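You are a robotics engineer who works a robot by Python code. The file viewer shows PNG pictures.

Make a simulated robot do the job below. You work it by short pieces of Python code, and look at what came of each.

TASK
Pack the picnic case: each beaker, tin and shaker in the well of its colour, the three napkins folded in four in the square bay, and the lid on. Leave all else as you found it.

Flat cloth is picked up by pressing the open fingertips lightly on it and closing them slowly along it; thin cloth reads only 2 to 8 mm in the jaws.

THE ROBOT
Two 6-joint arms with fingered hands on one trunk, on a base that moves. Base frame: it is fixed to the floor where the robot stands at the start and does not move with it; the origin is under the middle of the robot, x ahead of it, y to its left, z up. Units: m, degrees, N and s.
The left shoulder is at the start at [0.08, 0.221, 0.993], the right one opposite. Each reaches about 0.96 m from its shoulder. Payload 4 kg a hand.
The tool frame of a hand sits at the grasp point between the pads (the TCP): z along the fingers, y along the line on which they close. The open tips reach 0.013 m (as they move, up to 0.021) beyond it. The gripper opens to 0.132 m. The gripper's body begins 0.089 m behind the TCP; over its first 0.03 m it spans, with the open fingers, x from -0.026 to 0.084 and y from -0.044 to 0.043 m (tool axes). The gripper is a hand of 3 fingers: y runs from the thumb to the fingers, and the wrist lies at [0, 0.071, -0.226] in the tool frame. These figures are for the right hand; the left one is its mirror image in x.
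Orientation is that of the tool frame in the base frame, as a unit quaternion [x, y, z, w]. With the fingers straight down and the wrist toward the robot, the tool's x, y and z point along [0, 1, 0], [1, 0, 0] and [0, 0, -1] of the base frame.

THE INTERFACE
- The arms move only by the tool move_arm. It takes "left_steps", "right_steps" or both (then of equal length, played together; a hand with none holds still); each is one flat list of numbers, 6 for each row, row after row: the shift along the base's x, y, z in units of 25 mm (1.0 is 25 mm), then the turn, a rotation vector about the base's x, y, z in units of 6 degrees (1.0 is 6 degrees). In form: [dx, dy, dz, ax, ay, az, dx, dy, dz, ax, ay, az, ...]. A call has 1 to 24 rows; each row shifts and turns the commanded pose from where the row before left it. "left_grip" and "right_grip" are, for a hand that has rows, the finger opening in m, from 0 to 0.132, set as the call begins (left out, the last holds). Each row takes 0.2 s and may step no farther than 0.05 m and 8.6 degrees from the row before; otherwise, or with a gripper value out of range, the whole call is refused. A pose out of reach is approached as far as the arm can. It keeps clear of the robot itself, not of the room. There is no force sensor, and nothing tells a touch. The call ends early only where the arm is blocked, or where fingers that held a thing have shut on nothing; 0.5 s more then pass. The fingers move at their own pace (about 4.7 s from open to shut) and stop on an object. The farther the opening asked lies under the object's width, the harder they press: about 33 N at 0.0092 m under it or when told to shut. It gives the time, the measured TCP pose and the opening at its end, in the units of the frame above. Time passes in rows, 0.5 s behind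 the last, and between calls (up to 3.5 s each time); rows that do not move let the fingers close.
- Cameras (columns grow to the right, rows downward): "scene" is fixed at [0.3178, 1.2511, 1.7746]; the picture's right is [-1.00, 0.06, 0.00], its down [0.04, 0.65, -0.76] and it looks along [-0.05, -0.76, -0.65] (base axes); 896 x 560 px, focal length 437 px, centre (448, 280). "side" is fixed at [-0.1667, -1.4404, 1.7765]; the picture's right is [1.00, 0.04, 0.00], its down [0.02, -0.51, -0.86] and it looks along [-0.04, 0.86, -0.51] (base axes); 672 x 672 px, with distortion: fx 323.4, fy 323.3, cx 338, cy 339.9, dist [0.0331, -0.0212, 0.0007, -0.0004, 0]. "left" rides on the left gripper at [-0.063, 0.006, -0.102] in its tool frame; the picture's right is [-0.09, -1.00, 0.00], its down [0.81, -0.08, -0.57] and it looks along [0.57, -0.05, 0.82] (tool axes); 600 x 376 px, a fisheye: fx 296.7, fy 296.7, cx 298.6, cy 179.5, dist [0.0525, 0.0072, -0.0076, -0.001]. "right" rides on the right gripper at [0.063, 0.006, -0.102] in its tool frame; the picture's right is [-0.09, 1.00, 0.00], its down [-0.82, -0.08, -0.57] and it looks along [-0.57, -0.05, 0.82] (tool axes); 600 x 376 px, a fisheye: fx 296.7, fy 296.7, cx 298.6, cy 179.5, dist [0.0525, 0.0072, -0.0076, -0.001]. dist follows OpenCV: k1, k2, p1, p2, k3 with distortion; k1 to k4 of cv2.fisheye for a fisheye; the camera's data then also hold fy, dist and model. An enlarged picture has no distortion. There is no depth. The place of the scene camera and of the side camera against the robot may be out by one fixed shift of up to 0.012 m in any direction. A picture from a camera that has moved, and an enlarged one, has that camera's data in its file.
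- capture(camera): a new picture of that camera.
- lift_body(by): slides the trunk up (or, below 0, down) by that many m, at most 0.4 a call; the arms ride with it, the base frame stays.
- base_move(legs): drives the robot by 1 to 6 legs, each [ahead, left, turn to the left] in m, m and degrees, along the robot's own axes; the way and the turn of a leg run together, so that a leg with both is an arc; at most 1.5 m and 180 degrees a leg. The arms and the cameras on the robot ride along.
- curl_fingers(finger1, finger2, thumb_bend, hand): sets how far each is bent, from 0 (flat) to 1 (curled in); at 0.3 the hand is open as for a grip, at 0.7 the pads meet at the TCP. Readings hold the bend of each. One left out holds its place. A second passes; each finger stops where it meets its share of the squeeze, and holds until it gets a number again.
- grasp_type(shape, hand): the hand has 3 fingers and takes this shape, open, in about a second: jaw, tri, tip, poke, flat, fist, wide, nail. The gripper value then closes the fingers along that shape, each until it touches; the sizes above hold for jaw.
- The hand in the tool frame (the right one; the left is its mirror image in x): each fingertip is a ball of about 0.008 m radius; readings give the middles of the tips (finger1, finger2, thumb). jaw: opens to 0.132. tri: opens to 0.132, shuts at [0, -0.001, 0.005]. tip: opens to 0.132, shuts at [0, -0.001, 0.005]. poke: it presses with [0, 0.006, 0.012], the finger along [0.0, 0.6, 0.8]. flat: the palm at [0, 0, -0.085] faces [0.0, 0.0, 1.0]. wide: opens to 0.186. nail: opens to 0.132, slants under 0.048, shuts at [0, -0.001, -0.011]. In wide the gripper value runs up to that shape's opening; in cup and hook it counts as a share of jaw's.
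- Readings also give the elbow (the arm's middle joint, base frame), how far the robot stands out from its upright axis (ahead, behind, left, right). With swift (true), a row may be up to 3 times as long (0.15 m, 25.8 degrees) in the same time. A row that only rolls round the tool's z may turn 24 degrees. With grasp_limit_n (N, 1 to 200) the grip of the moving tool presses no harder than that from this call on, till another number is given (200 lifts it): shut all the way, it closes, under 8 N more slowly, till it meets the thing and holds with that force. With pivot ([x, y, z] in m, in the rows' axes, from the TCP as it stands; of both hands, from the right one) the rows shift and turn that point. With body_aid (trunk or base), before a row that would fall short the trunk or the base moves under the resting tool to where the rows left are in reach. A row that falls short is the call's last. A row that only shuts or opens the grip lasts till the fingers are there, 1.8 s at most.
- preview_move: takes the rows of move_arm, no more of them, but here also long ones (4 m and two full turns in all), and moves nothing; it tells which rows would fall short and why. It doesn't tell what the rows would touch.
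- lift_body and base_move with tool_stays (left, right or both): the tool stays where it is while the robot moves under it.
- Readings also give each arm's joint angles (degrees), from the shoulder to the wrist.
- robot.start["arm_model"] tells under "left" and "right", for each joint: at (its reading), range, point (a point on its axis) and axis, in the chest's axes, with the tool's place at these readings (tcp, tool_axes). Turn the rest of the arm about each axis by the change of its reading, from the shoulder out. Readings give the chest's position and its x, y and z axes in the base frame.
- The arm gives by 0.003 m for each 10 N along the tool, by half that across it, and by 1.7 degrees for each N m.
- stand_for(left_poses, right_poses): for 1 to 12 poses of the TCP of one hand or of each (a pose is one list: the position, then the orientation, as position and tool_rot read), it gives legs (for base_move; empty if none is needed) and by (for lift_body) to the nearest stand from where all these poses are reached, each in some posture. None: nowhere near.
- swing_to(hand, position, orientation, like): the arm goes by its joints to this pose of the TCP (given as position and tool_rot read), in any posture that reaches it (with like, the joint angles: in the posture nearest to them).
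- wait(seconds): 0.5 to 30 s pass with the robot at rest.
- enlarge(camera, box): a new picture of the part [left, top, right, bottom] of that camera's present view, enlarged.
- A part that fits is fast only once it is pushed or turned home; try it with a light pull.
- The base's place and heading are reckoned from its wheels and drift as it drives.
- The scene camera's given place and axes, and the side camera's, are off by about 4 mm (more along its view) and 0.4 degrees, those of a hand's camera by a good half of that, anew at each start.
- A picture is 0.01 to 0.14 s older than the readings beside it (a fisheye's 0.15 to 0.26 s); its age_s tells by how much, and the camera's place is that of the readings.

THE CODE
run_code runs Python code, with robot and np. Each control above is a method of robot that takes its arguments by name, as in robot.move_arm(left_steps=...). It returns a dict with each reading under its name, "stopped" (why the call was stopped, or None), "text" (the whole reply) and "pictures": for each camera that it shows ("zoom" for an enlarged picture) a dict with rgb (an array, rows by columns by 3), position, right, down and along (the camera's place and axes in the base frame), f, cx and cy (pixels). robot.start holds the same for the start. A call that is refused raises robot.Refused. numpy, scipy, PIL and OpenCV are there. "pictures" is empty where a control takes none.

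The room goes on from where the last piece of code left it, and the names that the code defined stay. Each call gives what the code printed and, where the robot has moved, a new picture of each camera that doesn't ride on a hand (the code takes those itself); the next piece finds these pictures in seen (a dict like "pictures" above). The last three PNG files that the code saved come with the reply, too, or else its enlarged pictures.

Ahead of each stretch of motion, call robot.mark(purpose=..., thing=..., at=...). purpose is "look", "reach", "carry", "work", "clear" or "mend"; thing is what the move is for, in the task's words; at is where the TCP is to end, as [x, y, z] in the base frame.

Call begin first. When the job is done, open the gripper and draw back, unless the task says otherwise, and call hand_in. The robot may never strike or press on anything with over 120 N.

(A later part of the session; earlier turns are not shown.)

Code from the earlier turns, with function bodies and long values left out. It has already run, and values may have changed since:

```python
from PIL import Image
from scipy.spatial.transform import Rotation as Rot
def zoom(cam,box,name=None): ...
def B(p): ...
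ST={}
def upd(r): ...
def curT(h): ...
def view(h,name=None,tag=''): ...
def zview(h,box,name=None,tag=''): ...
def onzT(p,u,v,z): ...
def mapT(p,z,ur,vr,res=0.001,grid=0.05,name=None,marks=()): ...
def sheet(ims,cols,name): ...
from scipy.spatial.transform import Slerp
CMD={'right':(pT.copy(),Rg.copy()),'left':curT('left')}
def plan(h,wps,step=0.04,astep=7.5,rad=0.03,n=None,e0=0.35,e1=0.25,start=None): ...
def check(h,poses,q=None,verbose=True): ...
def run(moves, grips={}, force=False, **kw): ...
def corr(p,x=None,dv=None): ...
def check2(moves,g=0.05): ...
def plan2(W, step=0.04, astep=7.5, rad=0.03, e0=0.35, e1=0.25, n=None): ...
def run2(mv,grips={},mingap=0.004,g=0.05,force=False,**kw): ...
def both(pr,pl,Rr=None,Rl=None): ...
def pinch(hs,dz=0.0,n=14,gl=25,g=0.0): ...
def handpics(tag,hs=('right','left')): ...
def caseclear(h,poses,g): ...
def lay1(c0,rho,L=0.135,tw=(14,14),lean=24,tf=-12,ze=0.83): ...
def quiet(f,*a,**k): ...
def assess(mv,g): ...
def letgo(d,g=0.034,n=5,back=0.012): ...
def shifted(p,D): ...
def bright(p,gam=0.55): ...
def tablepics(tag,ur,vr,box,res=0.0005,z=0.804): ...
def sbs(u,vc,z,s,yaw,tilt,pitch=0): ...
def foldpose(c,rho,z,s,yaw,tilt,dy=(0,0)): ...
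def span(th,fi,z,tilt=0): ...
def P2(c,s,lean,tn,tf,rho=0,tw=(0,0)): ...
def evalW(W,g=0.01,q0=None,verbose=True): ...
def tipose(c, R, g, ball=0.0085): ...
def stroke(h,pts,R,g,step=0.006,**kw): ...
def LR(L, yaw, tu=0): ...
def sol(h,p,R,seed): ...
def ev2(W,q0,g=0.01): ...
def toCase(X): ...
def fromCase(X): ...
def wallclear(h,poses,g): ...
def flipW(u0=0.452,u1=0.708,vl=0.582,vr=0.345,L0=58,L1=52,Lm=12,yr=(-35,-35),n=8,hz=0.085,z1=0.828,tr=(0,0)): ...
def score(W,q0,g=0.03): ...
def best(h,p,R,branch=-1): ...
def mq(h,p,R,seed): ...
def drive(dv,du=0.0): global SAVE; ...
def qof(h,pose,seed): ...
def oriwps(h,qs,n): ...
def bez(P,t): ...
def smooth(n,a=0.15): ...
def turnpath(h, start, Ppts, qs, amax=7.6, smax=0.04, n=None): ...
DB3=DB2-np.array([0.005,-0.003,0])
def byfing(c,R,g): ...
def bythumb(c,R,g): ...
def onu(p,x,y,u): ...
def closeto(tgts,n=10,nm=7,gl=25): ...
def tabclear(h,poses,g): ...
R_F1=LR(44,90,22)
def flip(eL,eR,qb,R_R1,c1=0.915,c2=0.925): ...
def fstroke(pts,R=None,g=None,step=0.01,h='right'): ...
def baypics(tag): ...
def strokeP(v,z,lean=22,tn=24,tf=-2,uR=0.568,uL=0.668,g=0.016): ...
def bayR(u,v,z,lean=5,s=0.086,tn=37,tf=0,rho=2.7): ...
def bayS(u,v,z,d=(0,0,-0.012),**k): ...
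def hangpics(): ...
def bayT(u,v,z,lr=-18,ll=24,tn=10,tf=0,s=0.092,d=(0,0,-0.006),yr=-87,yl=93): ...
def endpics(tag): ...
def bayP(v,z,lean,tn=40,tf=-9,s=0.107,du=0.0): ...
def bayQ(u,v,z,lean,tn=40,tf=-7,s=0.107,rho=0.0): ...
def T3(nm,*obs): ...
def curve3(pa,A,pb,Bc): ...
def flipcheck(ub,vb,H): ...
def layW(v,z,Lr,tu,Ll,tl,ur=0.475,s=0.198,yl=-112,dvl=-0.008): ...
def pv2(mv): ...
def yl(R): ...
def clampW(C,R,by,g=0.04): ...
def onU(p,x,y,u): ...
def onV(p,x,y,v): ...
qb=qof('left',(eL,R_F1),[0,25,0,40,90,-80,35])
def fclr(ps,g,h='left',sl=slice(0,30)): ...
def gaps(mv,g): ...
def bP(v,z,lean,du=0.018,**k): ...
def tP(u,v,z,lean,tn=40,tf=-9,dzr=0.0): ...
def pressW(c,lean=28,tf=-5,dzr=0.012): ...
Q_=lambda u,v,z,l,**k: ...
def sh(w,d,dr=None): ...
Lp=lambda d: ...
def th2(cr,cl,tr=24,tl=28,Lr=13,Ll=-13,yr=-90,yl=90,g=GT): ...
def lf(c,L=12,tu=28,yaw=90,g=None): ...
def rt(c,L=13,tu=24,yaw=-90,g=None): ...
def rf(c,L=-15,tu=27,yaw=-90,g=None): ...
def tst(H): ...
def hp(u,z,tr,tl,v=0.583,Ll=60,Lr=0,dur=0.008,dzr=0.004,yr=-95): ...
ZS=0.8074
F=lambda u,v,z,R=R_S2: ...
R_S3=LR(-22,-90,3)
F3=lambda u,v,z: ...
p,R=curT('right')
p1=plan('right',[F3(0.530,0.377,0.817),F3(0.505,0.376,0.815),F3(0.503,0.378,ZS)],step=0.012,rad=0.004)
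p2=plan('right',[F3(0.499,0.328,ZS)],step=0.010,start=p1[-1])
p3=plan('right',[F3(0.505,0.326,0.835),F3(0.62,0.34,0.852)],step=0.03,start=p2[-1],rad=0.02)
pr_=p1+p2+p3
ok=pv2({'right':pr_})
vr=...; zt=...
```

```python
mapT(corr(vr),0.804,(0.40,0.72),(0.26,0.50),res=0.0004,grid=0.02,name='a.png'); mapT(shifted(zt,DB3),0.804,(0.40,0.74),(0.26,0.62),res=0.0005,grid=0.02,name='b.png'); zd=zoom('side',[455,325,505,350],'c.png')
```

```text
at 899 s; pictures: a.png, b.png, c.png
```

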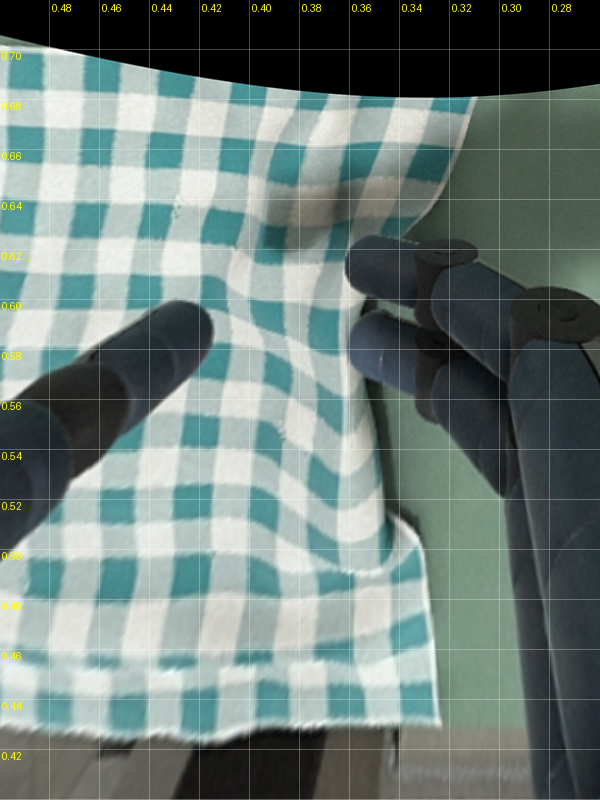

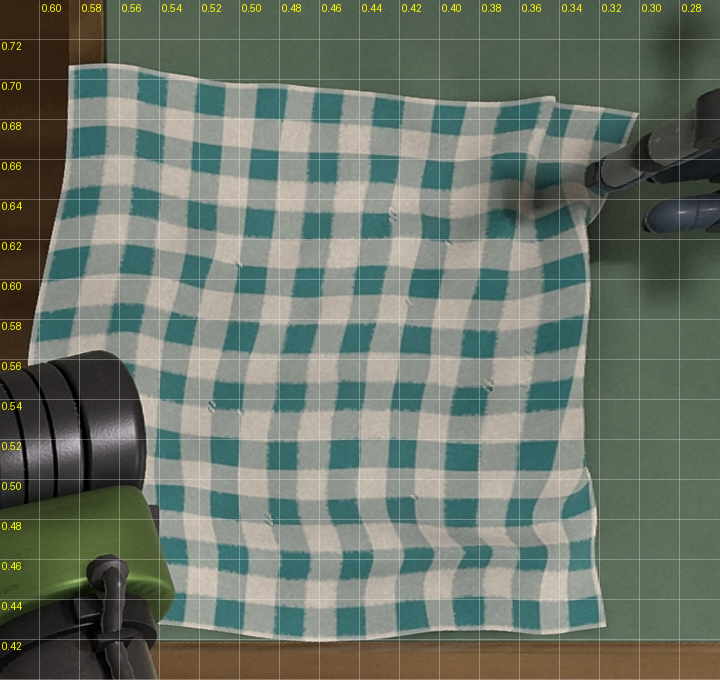

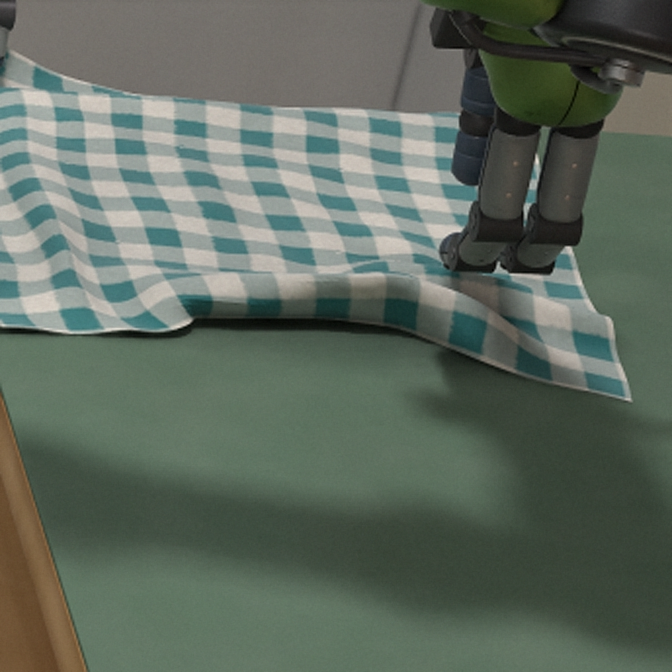

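```python
p1=plan('right',[F3(0.657,0.333,0.825),F3(0.659,0.332,ZS)],step=0.014,rad=0.006)
p2=plan('right',[F3(0.689,0.333,ZS)],step=0.008,start=p1[-1])
p3=plan('right',[F3(0.687,0.333,0.835),F3(0.585,0.365,0.852)],step=0.03,start=p2[-1],rad=0.02)
pr_=p1+p2+p3; print(len(pr_)); ok=pv2({'right':pr_}); check('right',pr_)
if ok:
    robot.mark(purpose='work',thing='teal napkin',at=B(p3[-1][0]).tolist())
    run({'right':pr_},force=True)
    vr=view('right',None,'t19'); mapT(corr(vr),0.804,(0.40,0.72),(0.26,0.50),res=0.0004,grid=0.02,name='a.png'); zd=zoom('side',[450,320,510,350],'b.png'); zt=zoom('scene',[245,295,385,400]); mapT(shifted(zt,DB3),0.804,(0.40,0.74),(0.26,0.62),res=0.0005,grid=0.02,name='c.png');
```

```text
20
PV: ['every row is in reach']
right 20 rows err 0.0001 marg 21 shelf/table/wall [0.154 0.084 0.26 ] q [ 10.   1.  83.  62. -92.  78.] maxdq 9
right 20 rows err 0.0001 marg 21 shelf/table/wall [0.154 0.084 0.26 ] q [ 10.   1.  83.  62. -92.  78.] maxdq 9
  right at [0.5856 0.3841 0.8646] off [ 0.8 -0.8 -0.8] 0.1 deg gap 0.0284 H 1.4988
at 904 s; pictures: scene, side, a.png, b.png, c.png
```

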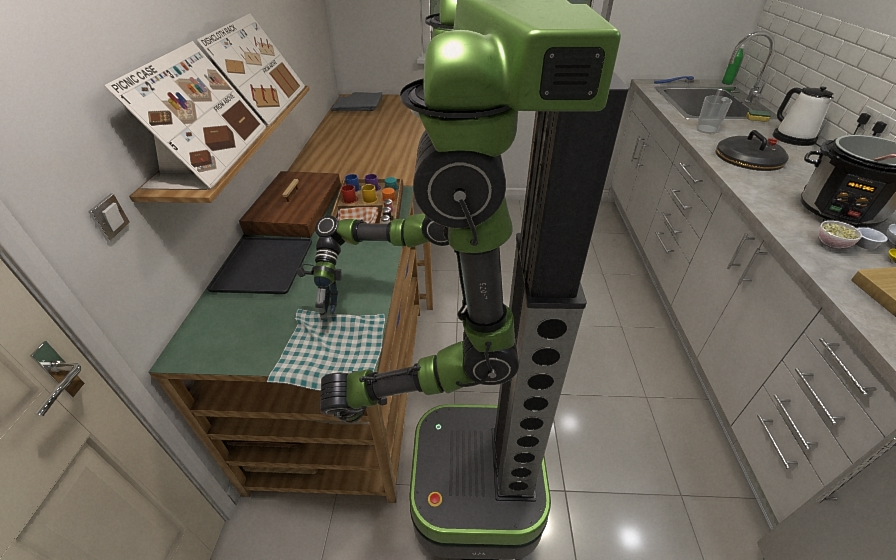

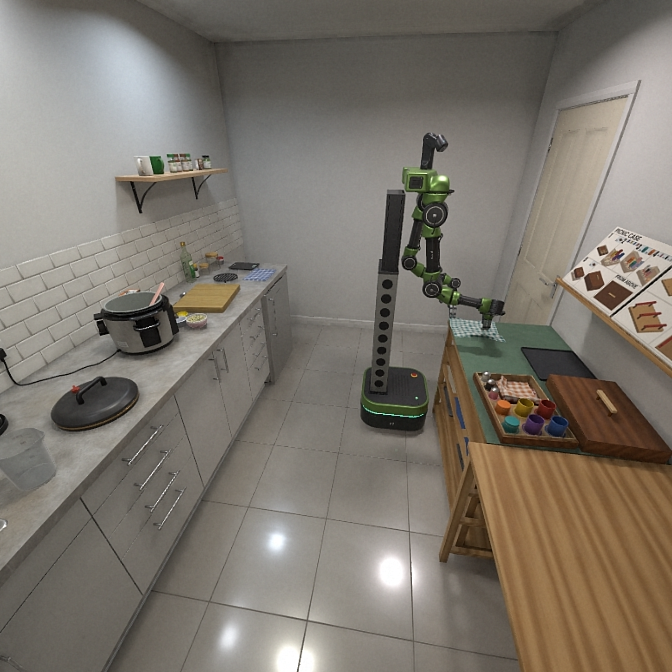

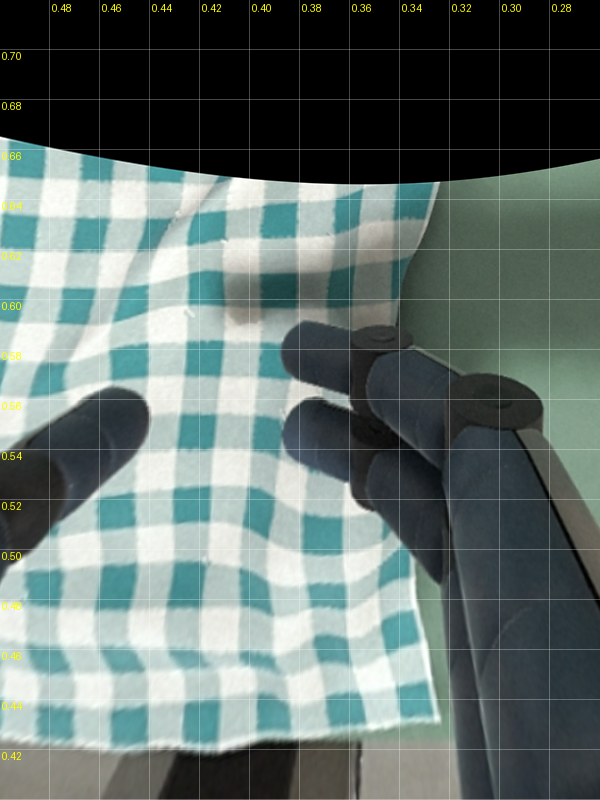

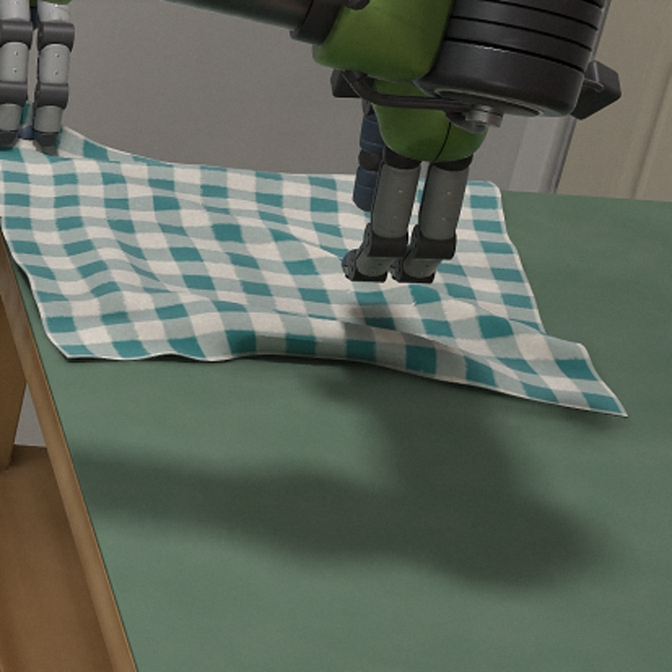

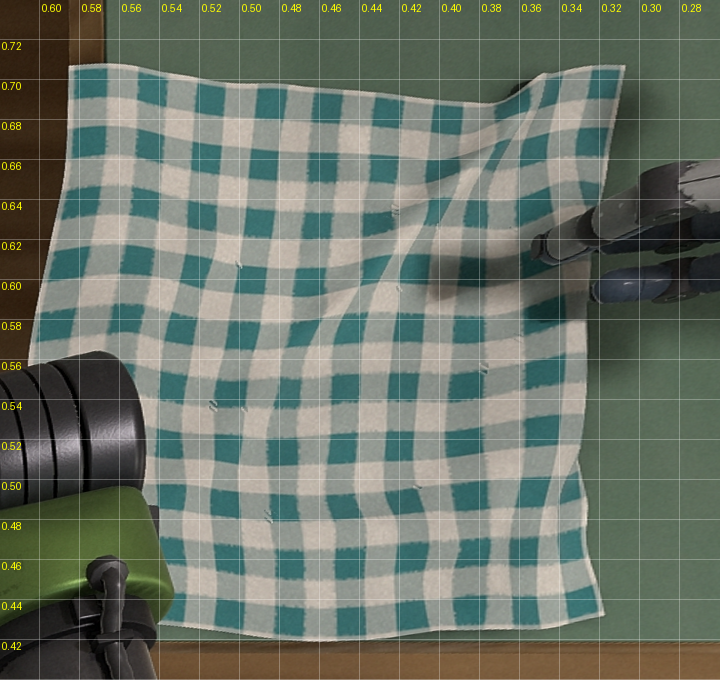

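```python
p1=plan('right',[F3(0.568,0.359,0.825),F3(0.567,0.358,ZS)],step=0.014,rad=0.006)
p2=plan('right',[F3(0.567,0.331,ZS)],step=0.008,start=p1[-1])
p3=plan('right',[F3(0.563,0.331,0.83),(np.array([0.485,0.352,0.862]),LR(0,-92,0))],step=0.03,start=p2[-1],rad=0.02)
pr_=p1+p2+p3; print(len(pr_)); ok=pv2({'right':pr_}); check('right',pr_)
if ok:
    robot.mark(purpose='work',thing='teal napkin',at=B(p3[-1][0]).tolist())
    run({'right':pr_},force=True)
    vr=view('right',None,'t20'); mapT(corr(vr),0.803,(0.40,0.58),(0.26,0.50),res=0.0003,grid=0.01,name='a.png'); zd=zoom('side',[445,320,510,350],'b.png'); zt=zoom('scene',[245,295,385,400]); mapT(shifted(zt,DB3),0.803,(0.40,0.74),(0.26,0.62),res=0.0005,grid=0.02,name='c.png');
```

```text
18
PV: ['every row is in reach']
right 18 rows err 0.0001 marg 20 shelf/table/wall [0.236 0.084 0.367] q [  4. -15. 104.  40. -90.  90.] maxdq 9
right 18 rows err 0.0001 marg 20 shelf/table/wall [0.236 0.084 0.367] q [  4. -15. 104.  40. -90.  90.] maxdq 9
  right at [0.4858 0.3513 0.8622] off [ 0.8 -0.7  0.2] 0.2 deg gap 0.0286 H 1.4988
at 908 s; pictures: scene, side, a.png, b.png, c.png
```

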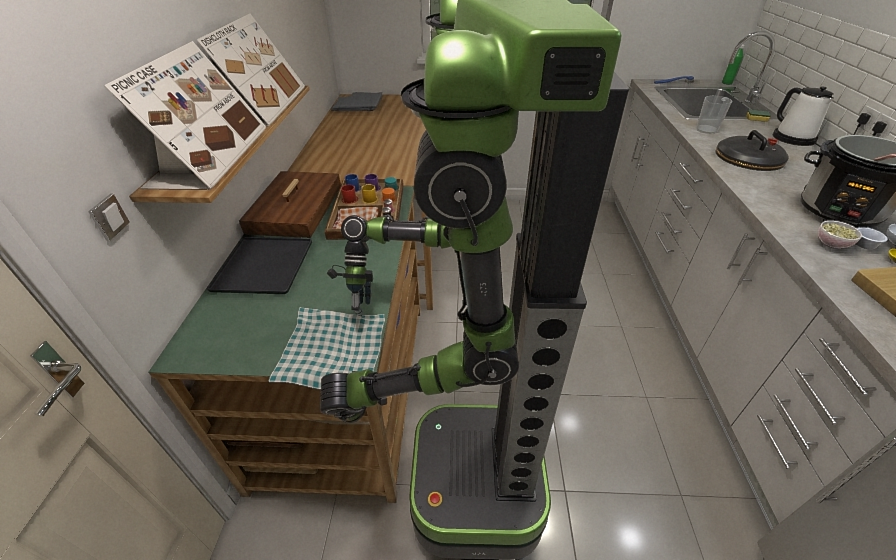

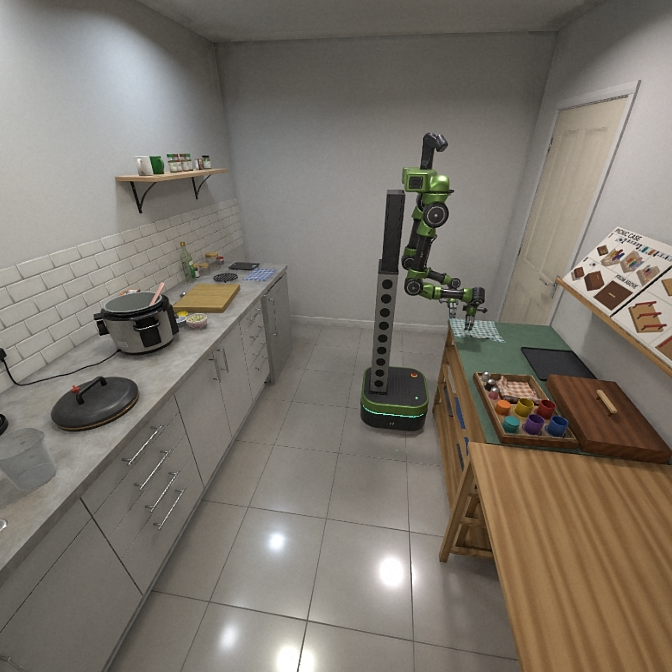

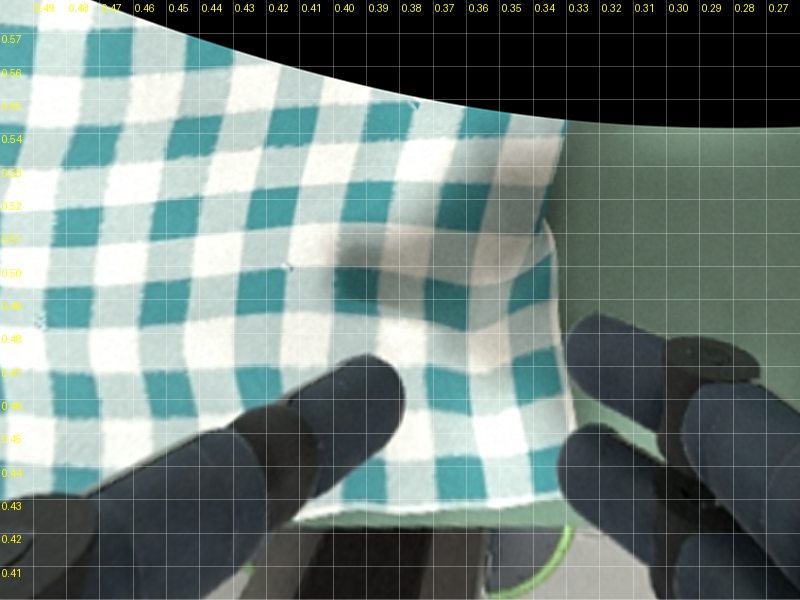

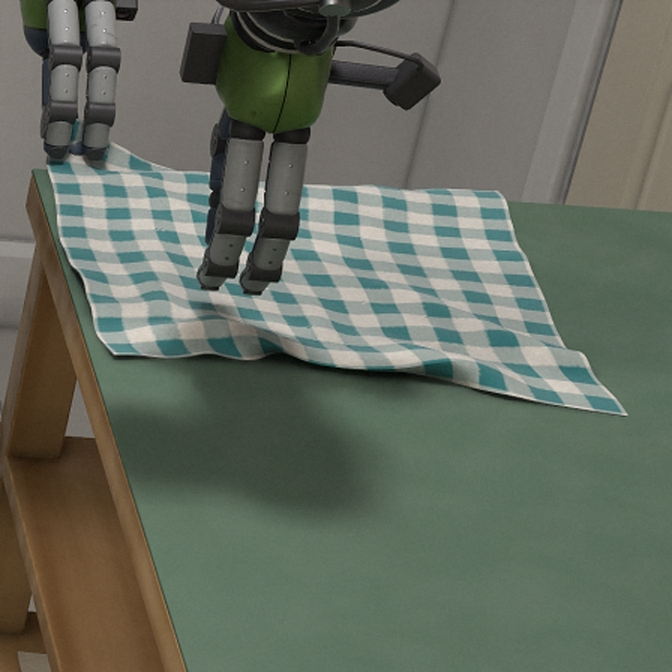

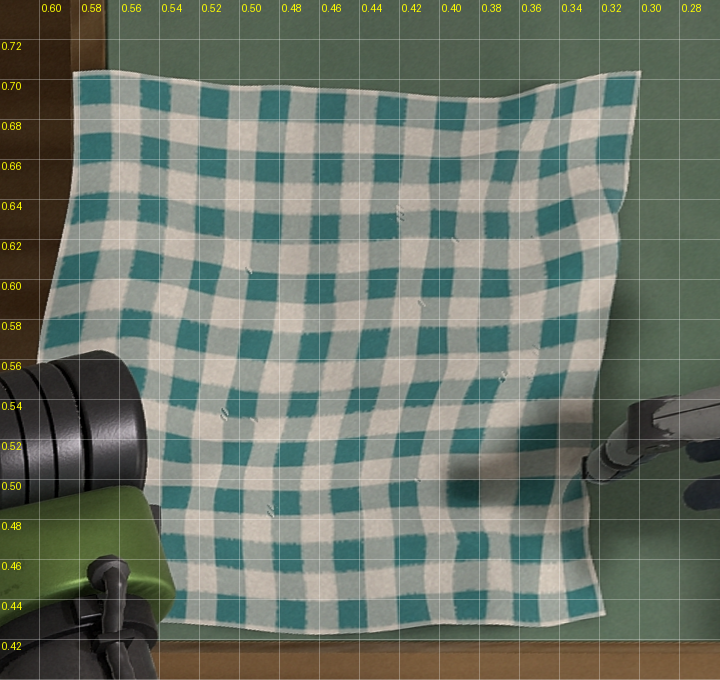

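```python
R_PR=LR(0,-90,0)
tp=np.array([0.4535,0.3645,0.8135])
pr_=plan('right',[(tp+[0,0,0.047],R_PR)],n=4); ok=pv2({'right':pr_})
robot.mark(purpose='reach',thing='teal napkin',at=B(tp).tolist())
run({'right':pr_},{'right':0.04})
H0=ST['chest position'][2]; upd(robot.lift_body(by=-0.039,tool_stays='left')); d=ST['chest position'][2]-H0
CMD['right']=(CMD['right'][0]+[0,0,d],CMD['right'][1]); SAVE={k:ST[k] for k in ('chest position','chest axes')}
print(d,{h:(curT(h)[0],((curT(h)[0]-CMD[h][0])*1000).round(1)) for h in CMD})
vr=view('right',None,'t21'); mapT(corr(vr),0.803,(0.40,0.52),(0.28,0.44),res=0.0003,grid=0.01,name='a.png');
p,R=curT('right'); print([(p+R@np.array(t)).round(4) for t in ST['right_fingertips']])
```

```text
PV: ['every row is in reach']
right 4 rows err 0.0001 marg 25 shelf/table/wall [0.321 0.133 0.467] q [  1. -19. 108.  40. -89.  89.] maxdq 1
  right at [0.4537 0.364  0.8602] off [ 0.2 -0.5 -0.3] 0.2 deg gap 0.0378 H 1.4988
-0.03859999999999997 {'right': (array([0.4541, 0.3642, 0.8214]), array([ 0.6, -0.3, -0.5])), 'left': (array([0.4405, 0.5858, 0.8121]), array([ 0.5, -0.2,  0.1]))}
[array([0.4662, 0.3358, 0.8159]), array([0.442 , 0.336 , 0.8152]), array([0.4543, 0.3938, 0.8157])]
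at 911 s; pictures: scene, side, a.png
```

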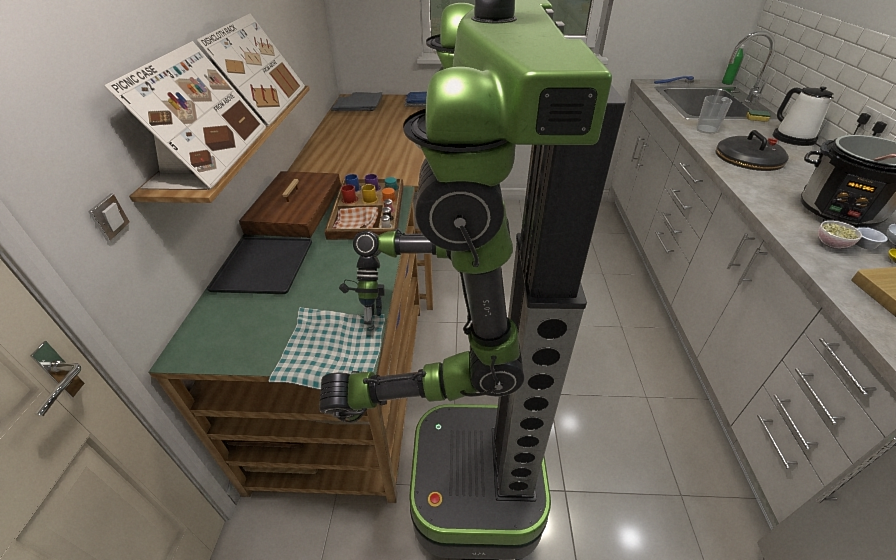

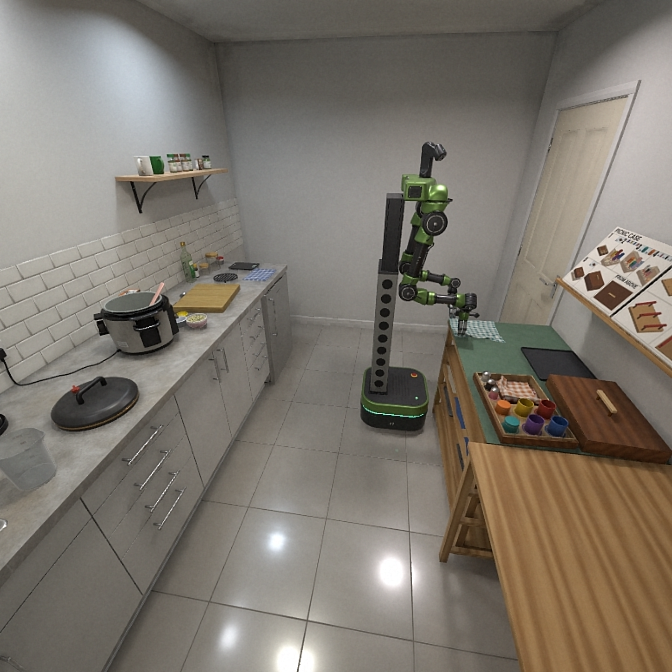

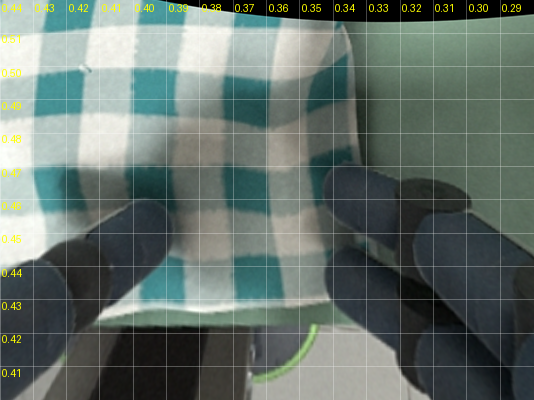

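```python
tp=np.array([0.4530,0.3678,0.8133])
pr_=plan('right',[(tp,R_PR)],n=4); run({'right':pr_},force=True)
closeto({'right':(tp+[0,0.014,-0.0004],R_PR)},n=11,nm=7)
zr=zview('right',[200,40,420,240],'a.png'); zd=zoom('side',[445,315,495,350],'b.png'); zl=zview('left',[130,0,300,130],'c.png')
```

```text
right 4 rows err 0.0000 marg 27 shelf/table/wall [0.351 0.085 0.49 ] q [  0. -19. 106.  40. -87.  89.] maxdq 0
  right at [0.4535 0.3664 0.8148] off [ 0.5 -1.4  1.5] 0.5 deg gap 0.0418 H 1.4602
right 11 rows err 0.0000 marg 28 shelf/table/wall [0.352 0.085 0.49 ] q [ -3. -19. 106.  40. -85.  92.] maxdq 0
  right at [0.4533 0.3829 0.8135] off [0.3 1.1 0.6] 0.3 deg gap 0.0092 H 1.4602
right [[0.0128, 0.0135, 0.003], [-0.012, 0.012, 0.0021], [0.0, 0.0018, -0.0005]]
at 915 s; pictures: scene, side, a.png, b.png, c.png
```

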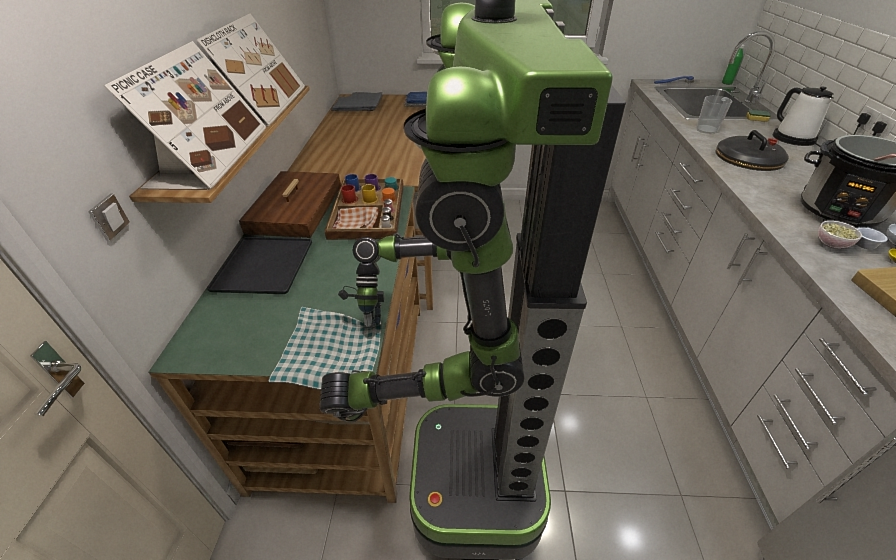

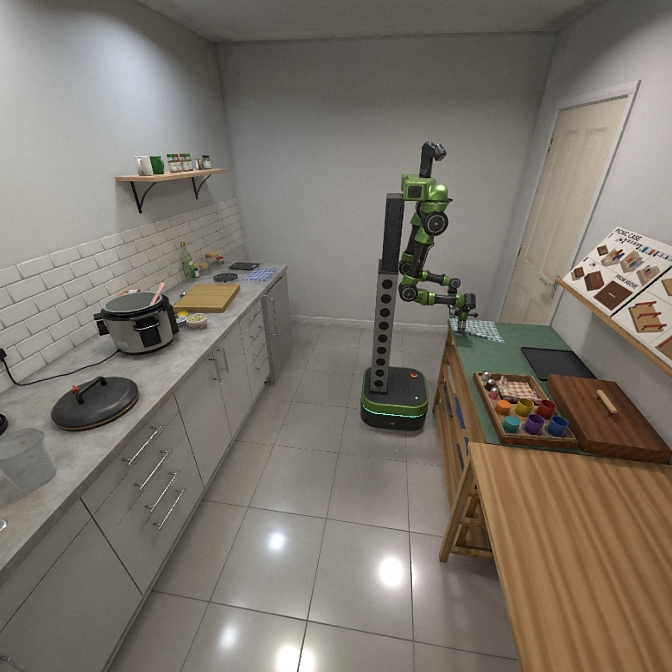

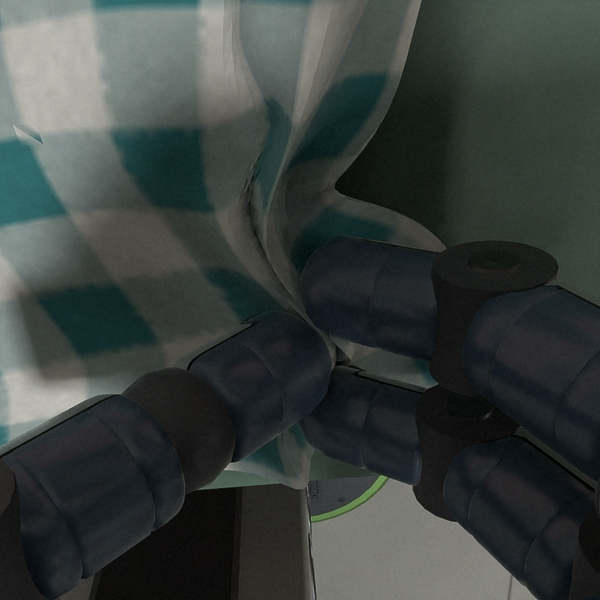

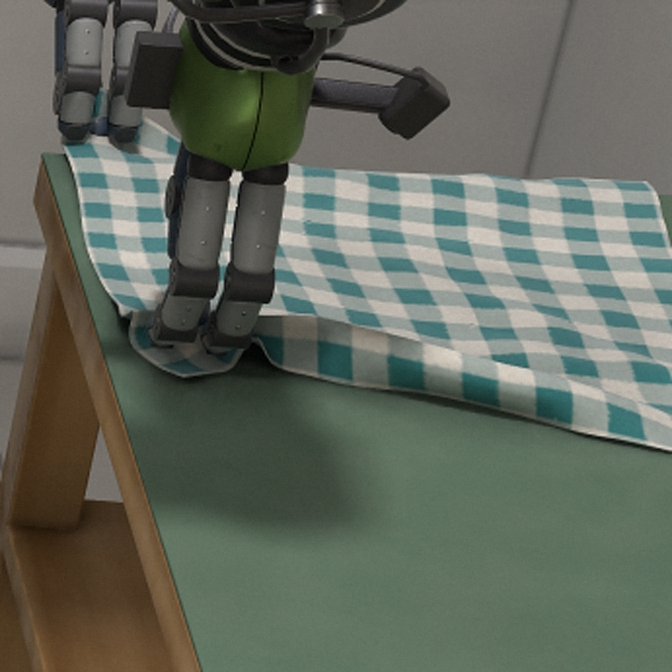

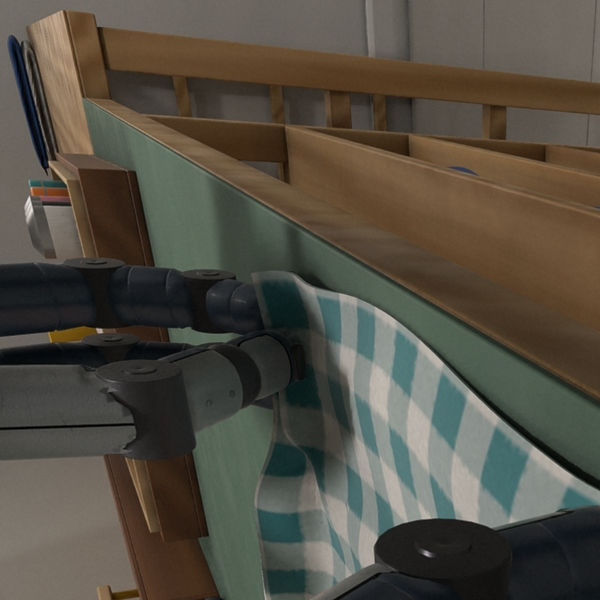

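```python
eL=np.array([0.688,0.581,0.838]); eR=np.array([0.678,0.381,0.846]); qb=qof('left',(eL,R_F1),qb); print(qb.round())
R_R1t=LR(0,-76,8)
mv=flip(eL,eR,qb,R_R1t,c1=0.925,c2=0.93)
print(len(mv['left'])); check2(mv,0.0); print(tabclear('left',mv['left'],0.0))
print([round(float(np.linalg.norm(a[0]-b[0])),3) for a,b in zip(mv['left'],mv['right'])])
print([(a[0][[0,2]].round(3).tolist()) for a in mv['left']])
pv2(mv)
```

```text
[  4.  12.   0.  56.  91. -79.  53.]
28
right 28 rows err 0.0001 marg 21 shelf/table/wall [0.134 0.09  0.281] q [ -1.  13.  77.  39. -92.  77.] maxdq 3
left 28 rows err 0.0001 marg 27 shelf/table/wall [0.398 0.094 0.3  ] q [  4.  12.  56.  91. -79.  53.] maxdq 7
arm gap 0.127 at row 21 (np.int64(39), np.int64(37))
[0.006, 0.01, 0.018, 0.028, 0.038, 0.045, 0.052, 0.058, 0.063, 0.068, 0.073, 0.078, 0.082, 0.085, 0.085, 0.083, 0.08, 0.077, 0.073, 0.068, 0.062, 0.055, 0.048, 0.041, 0.032, 0.025, 0.02, 0.017]
[0.205, 0.204, 0.204, 0.204, 0.203, 0.203, 0.203, 0.203, 0.202, 0.202, 0.202, 0.202, 0.201, 0.201, 0.201, 0.201, 0.201, 0.201, 0.201, 0.201, 0.2, 0.2, 0.2, 0.2, 0.2, 0.2, 0.2, 0.2]
[[0.44, 0.817], [0.442, 0.825], [0.445, 0.835], [0.45, 0.846], [0.457, 0.856], [0.465, 0.865], [0.475, 0.873], [0.486, 0.88], [0.497, 0.886], [0.51, 0.891], [0.523, 0.895], [0.536, 0.899], [0.55, 0.901], [0.564, 0.902], [0.578, 0.902], [0.592, 0.902], [0.605, 0.9], [0.618, 0.898], [0.63, 0.894], [0.642, 0.89], [0.653, 0.885], [0.662, 0.879], [0.671, 0.871], [0.677, 0.864], [0.683, 0.855], [0.686, 0.847], [0.687, 0.841], [0.688, 0.838]]
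PV: ['every row is in reach']
at 915 s; pictures: scene, side
```

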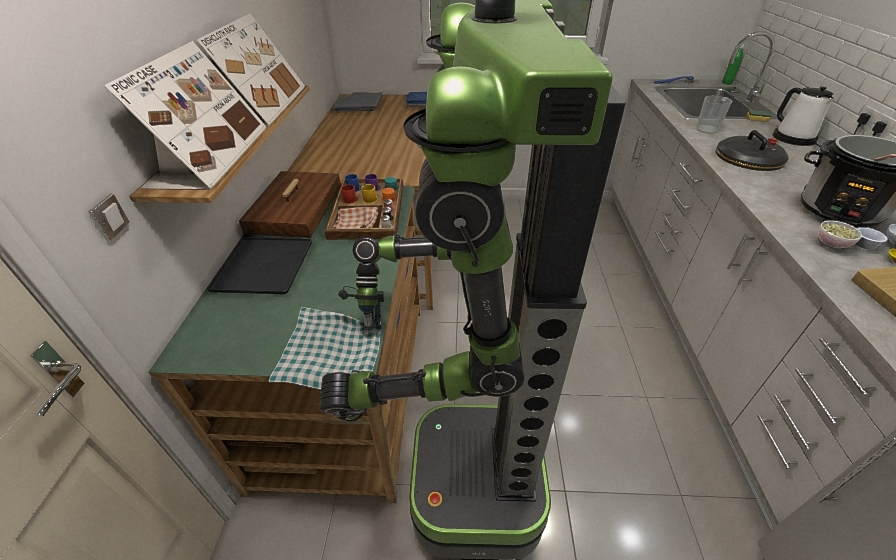

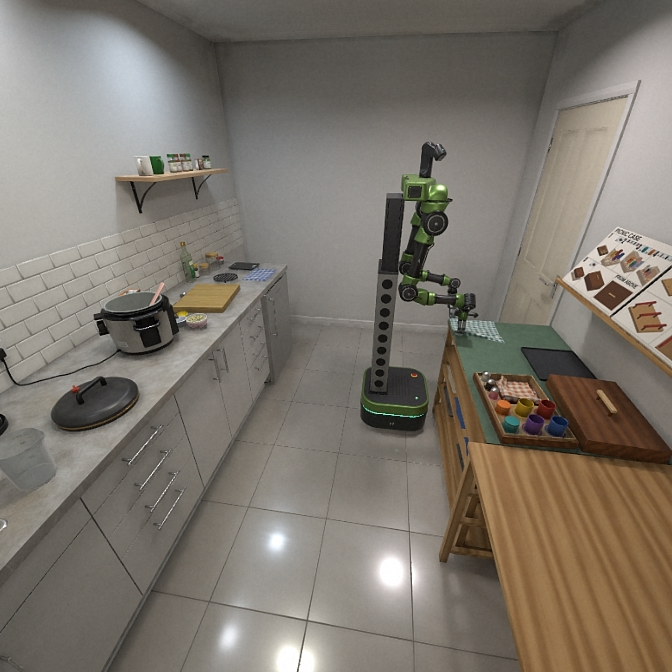

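```python
robot.mark(purpose='work',thing='teal napkin',at=B(eL).tolist())
FL=mv
run({h:FL[h][:14] for h in FL},force=True)
zd=zoom('side',[445,300,515,350],'b.png'); zt=zoom('scene',[245,285,385,400],'c.png'); vr=view('right','a.png','t22')
```

```text
left 14 rows err 0.0001 marg 27 shelf/table/wall [0.474 0.094 0.508] q [  4. -16. 100.  55. -86. -12.] maxdq 7
right 14 rows err 0.0001 marg 21 shelf/table/wall [0.271 0.09  0.412] q [ -1. -10. 112.  41. -94.  79.] maxdq 2
  left at [0.5641 0.5801 0.9018] off [ 0.3 -2.4 -0.2] 0.7 deg gap 0.0 H 1.4602
  right at [0.5662 0.383  0.9058] off [ 0.8  1.6 -0.6] 0.2 deg gap 0.0048 H 1.4602
at 918 s; pictures: scene, side, b.png, c.png, a.png
```

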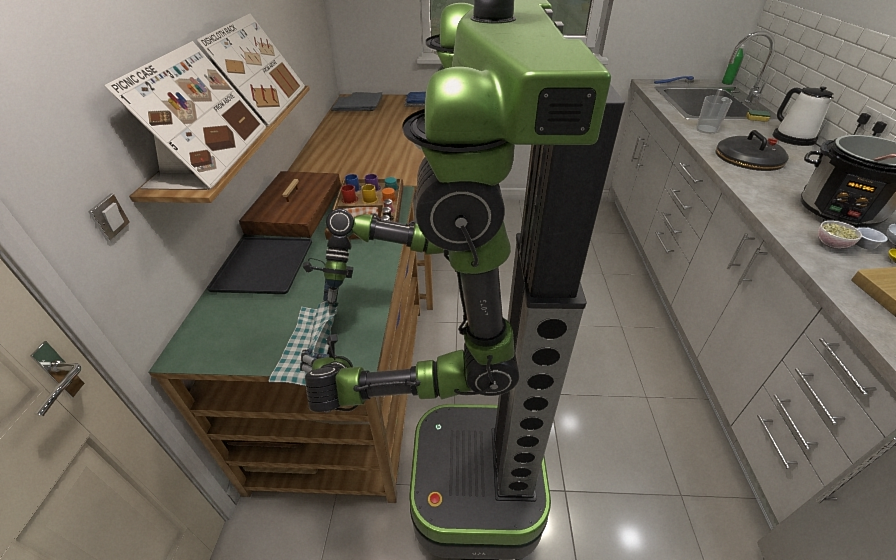

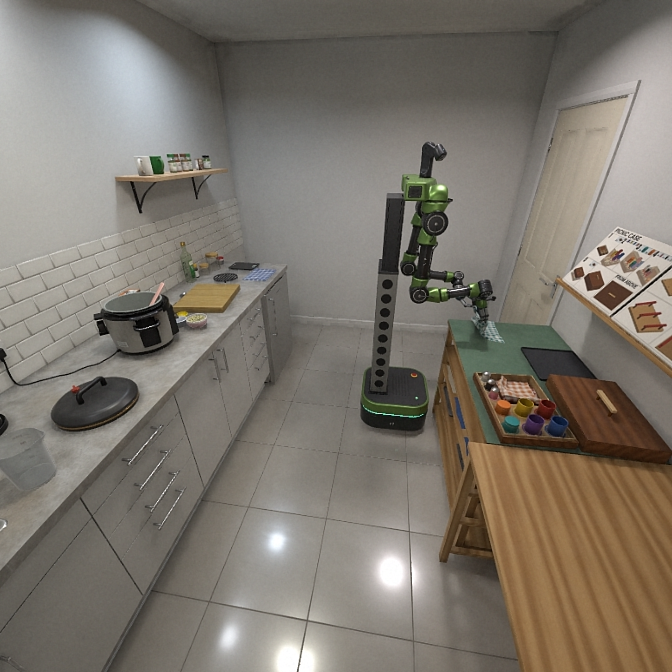

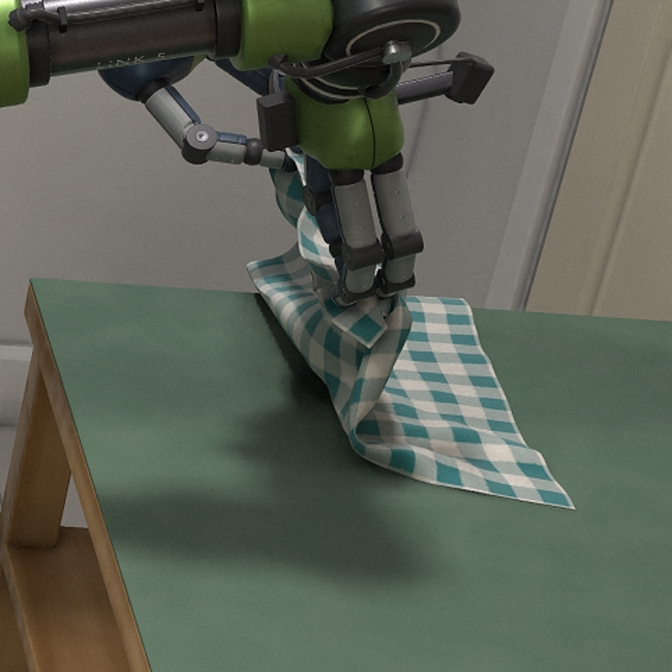

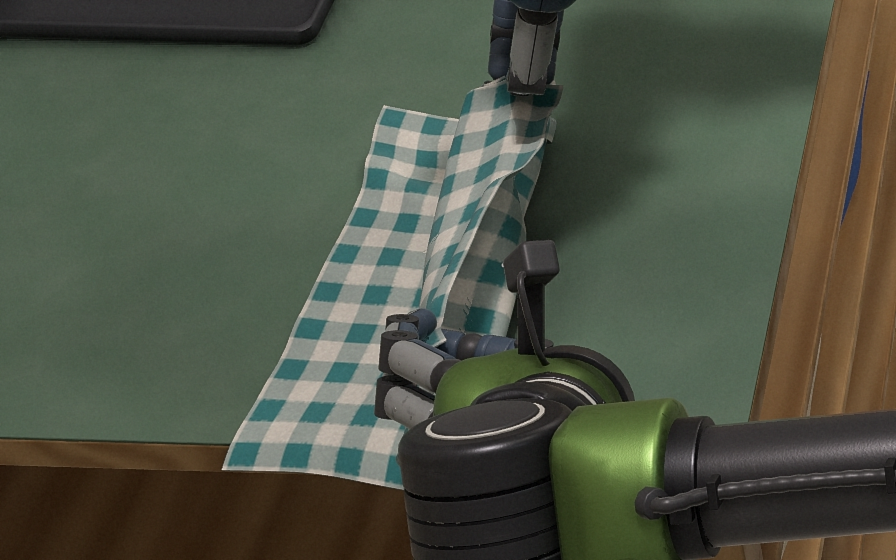

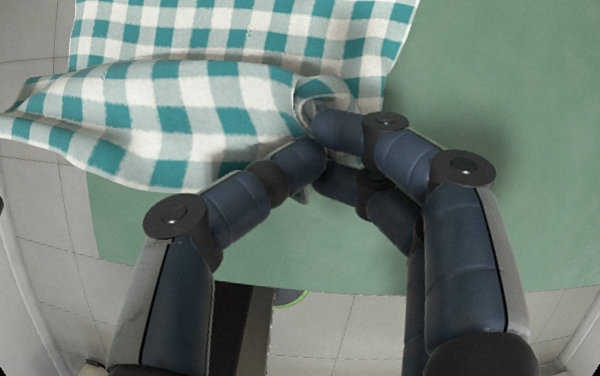

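```python
pl_=FL['left'][14:]; N=len(pl_); p0,R0=CMD['right']; s0=CMD['left'][0]
eR=np.array([0.656,0.389,0.852]); R_e=LR(0,-80,-16); sl=Slerp([0,1],Rot.from_matrix([R0,R_e]))
pr_=[]
for i,(p,R) in enumerate(pl_):
    t=(p[0]-s0[0])/(eL[0]-s0[0]); tz=(p[2]-s0[2])/(eL[2]-s0[2])
    pr_.append((np.array([p0[0]+(eR[0]-p0[0])*t,p0[1]+(eR[1]-p0[1])*min(1,(i+1)/3),p0[2]+(eR[2]-p0[2])*tz]),sl((i+1)/N).as_matrix()))
mv={'left':pl_,'right':pr_}; print([round(float(np.linalg.norm(a[0]-b[0])),3) for a,b in zip(pl_,pr_)])
ok=pv2(mv); gp,Q=check2(mv,0.0)
if ok:
    run(mv,force=True)
    zd=zoom('side',[455,305,525,355],'b.png'); zt=zoom('scene',[245,285,385,400],'c.png'); A=[view(h,None,'t23') for h in ('right','left')]; sheet([Image.fromarray(a_['rgb']) for a_ in A],2,'a.png')
```

```text
[0.198, 0.196, 0.193, 0.193, 0.193, 0.194, 0.194, 0.194, 0.194, 0.195, 0.195, 0.195, 0.195, 0.195]
PV: ['every row is in reach']
right 14 rows err 0.0000 marg 12 shelf/table/wall [0.042 0.111 0.226] q [  -1.   25.   59.   42. -102.   91.] maxdq 5
left 14 rows err 0.0000 marg 29 shelf/table/wall [0.398 0.1   0.3  ] q [  4.  12.  56.  91. -79.  53.] maxdq 7
arm gap 0.119 at row 7 (np.int64(39), np.int64(38))
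left 14 rows err 0.0000 marg 29 shelf/table/wall [0.398 0.1   0.3  ] q [  4.  12.  56.  91. -79.  53.] maxdq 7
right 14 rows err 0.0000 marg 12 shelf/table/wall [0.042 0.111 0.226] q [  -1.   25.   59.   42. -102.   91.] maxdq 5
  left at [0.6888 0.5799 0.8379] off [ 0.8 -1.1 -0.1] 0.2 deg gap 0.0 H 1.4602
  right at [0.6569 0.3896 0.8512] off [ 0.9  0.6 -0.8] 0.2 deg gap 0.0035 H 1.4602
at 922 s; pictures: scene, side, b.png, c.png, a.png
```

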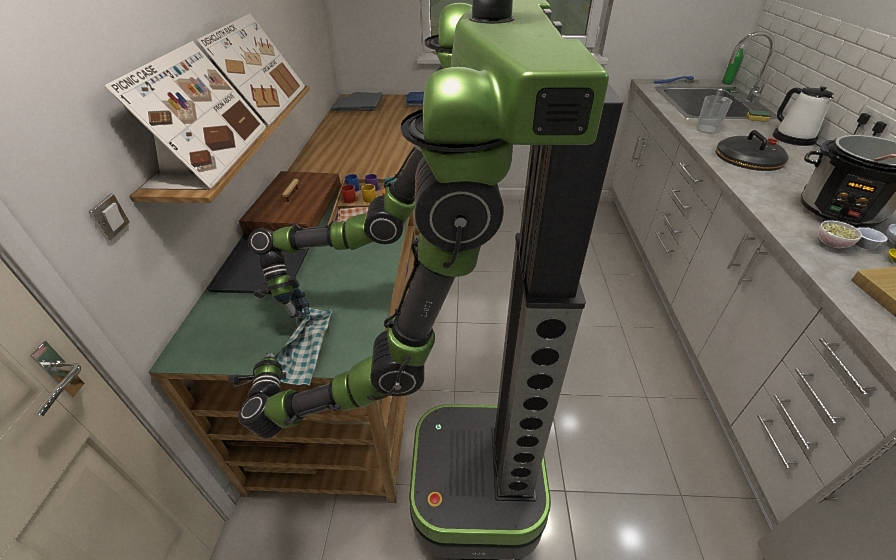

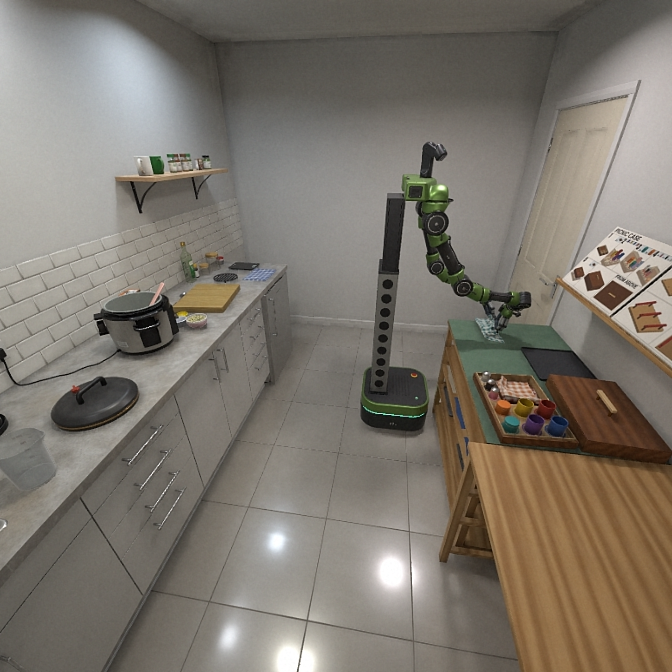

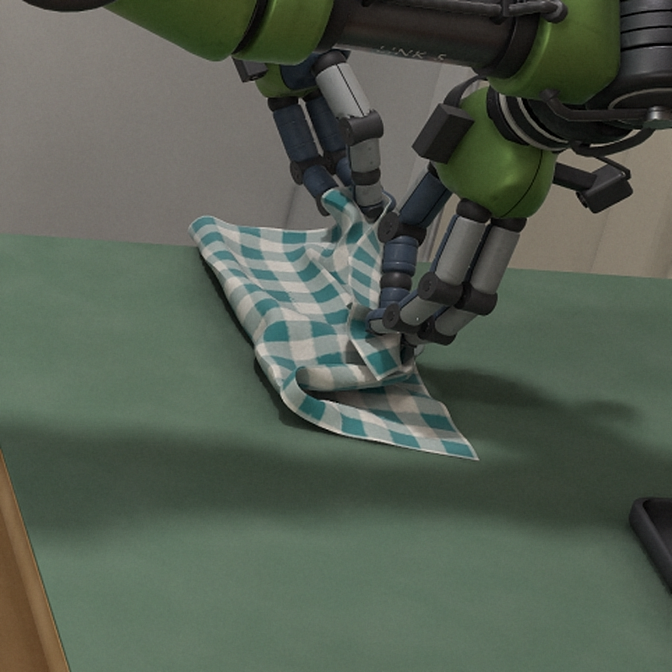

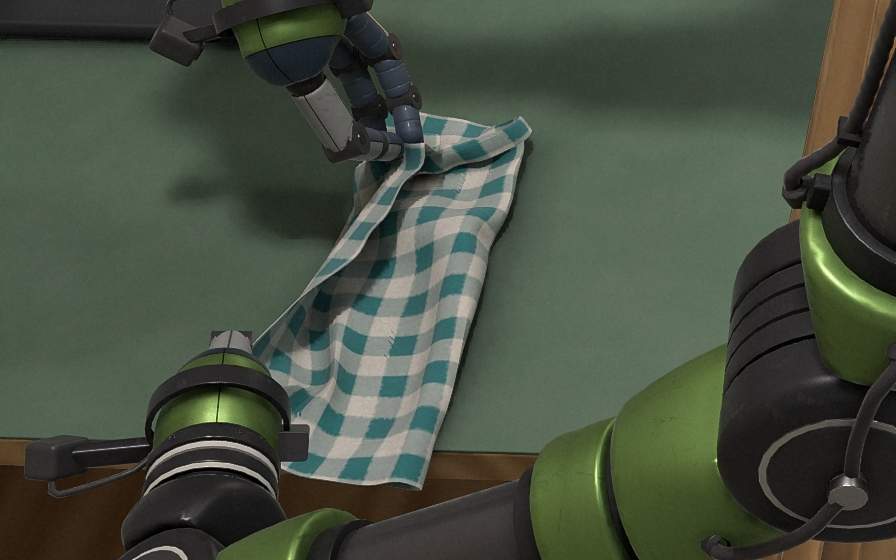

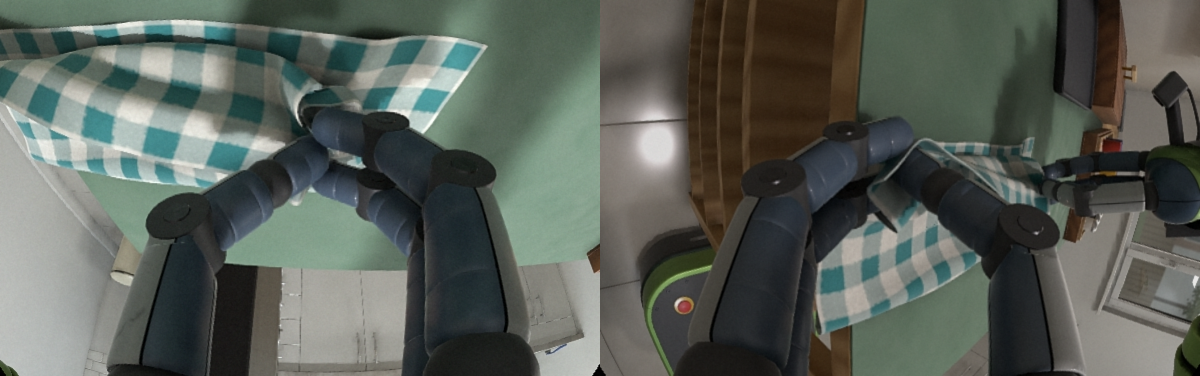

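```python
sS=shifted(zt,DB3)
for nm,(x,y,z_) in dict(foldL=(422,487,0.798),foldE=(432,453,0.806),foldM=(478,285,0.807),foldM2=(520,170,0.808),foldR=(531,130,0.812)).items(): print(nm,onzT(sS,x,y,z_).round(4))
a=corr(A[0]); print('BR',onzT(a,487,45,0.803).round(4),'far hem mid',onzT(a,200,20,0.803).round(4),'belly',onzT(a,220,45,0.82).round(4))
b=corr(A[1]); print('L fold',onzT(b,222,335,0.80).round(4),'far hem',onzT(b,432,138,0.803).round(4))
zl=zview('left',[200,100,460,350],'a.png'); zr=zview('right',[150,10,500,230],'b.png'); zd=zoom('side',[478,322,512,345],'c.png')
```

```text
foldL [0.5927 0.587  0.798 ]
foldE [0.5902 0.5702 0.806 ]
foldM [0.5959 0.4495 0.807 ]
foldM2 [0.5937 0.3556 0.808 ]
foldR [0.5937 0.3241 0.812 ]
BR [0.701  0.3037 0.803 ] far hem mid [0.6954 0.4381 0.803 ] belly [0.6914 0.4253 0.82  ]
L fold [0.5799 0.5928 0.8   ] far hem [0.6969 0.3118 0.803 ]
at 922 s; pictures: a.png, b.png, c.png
```

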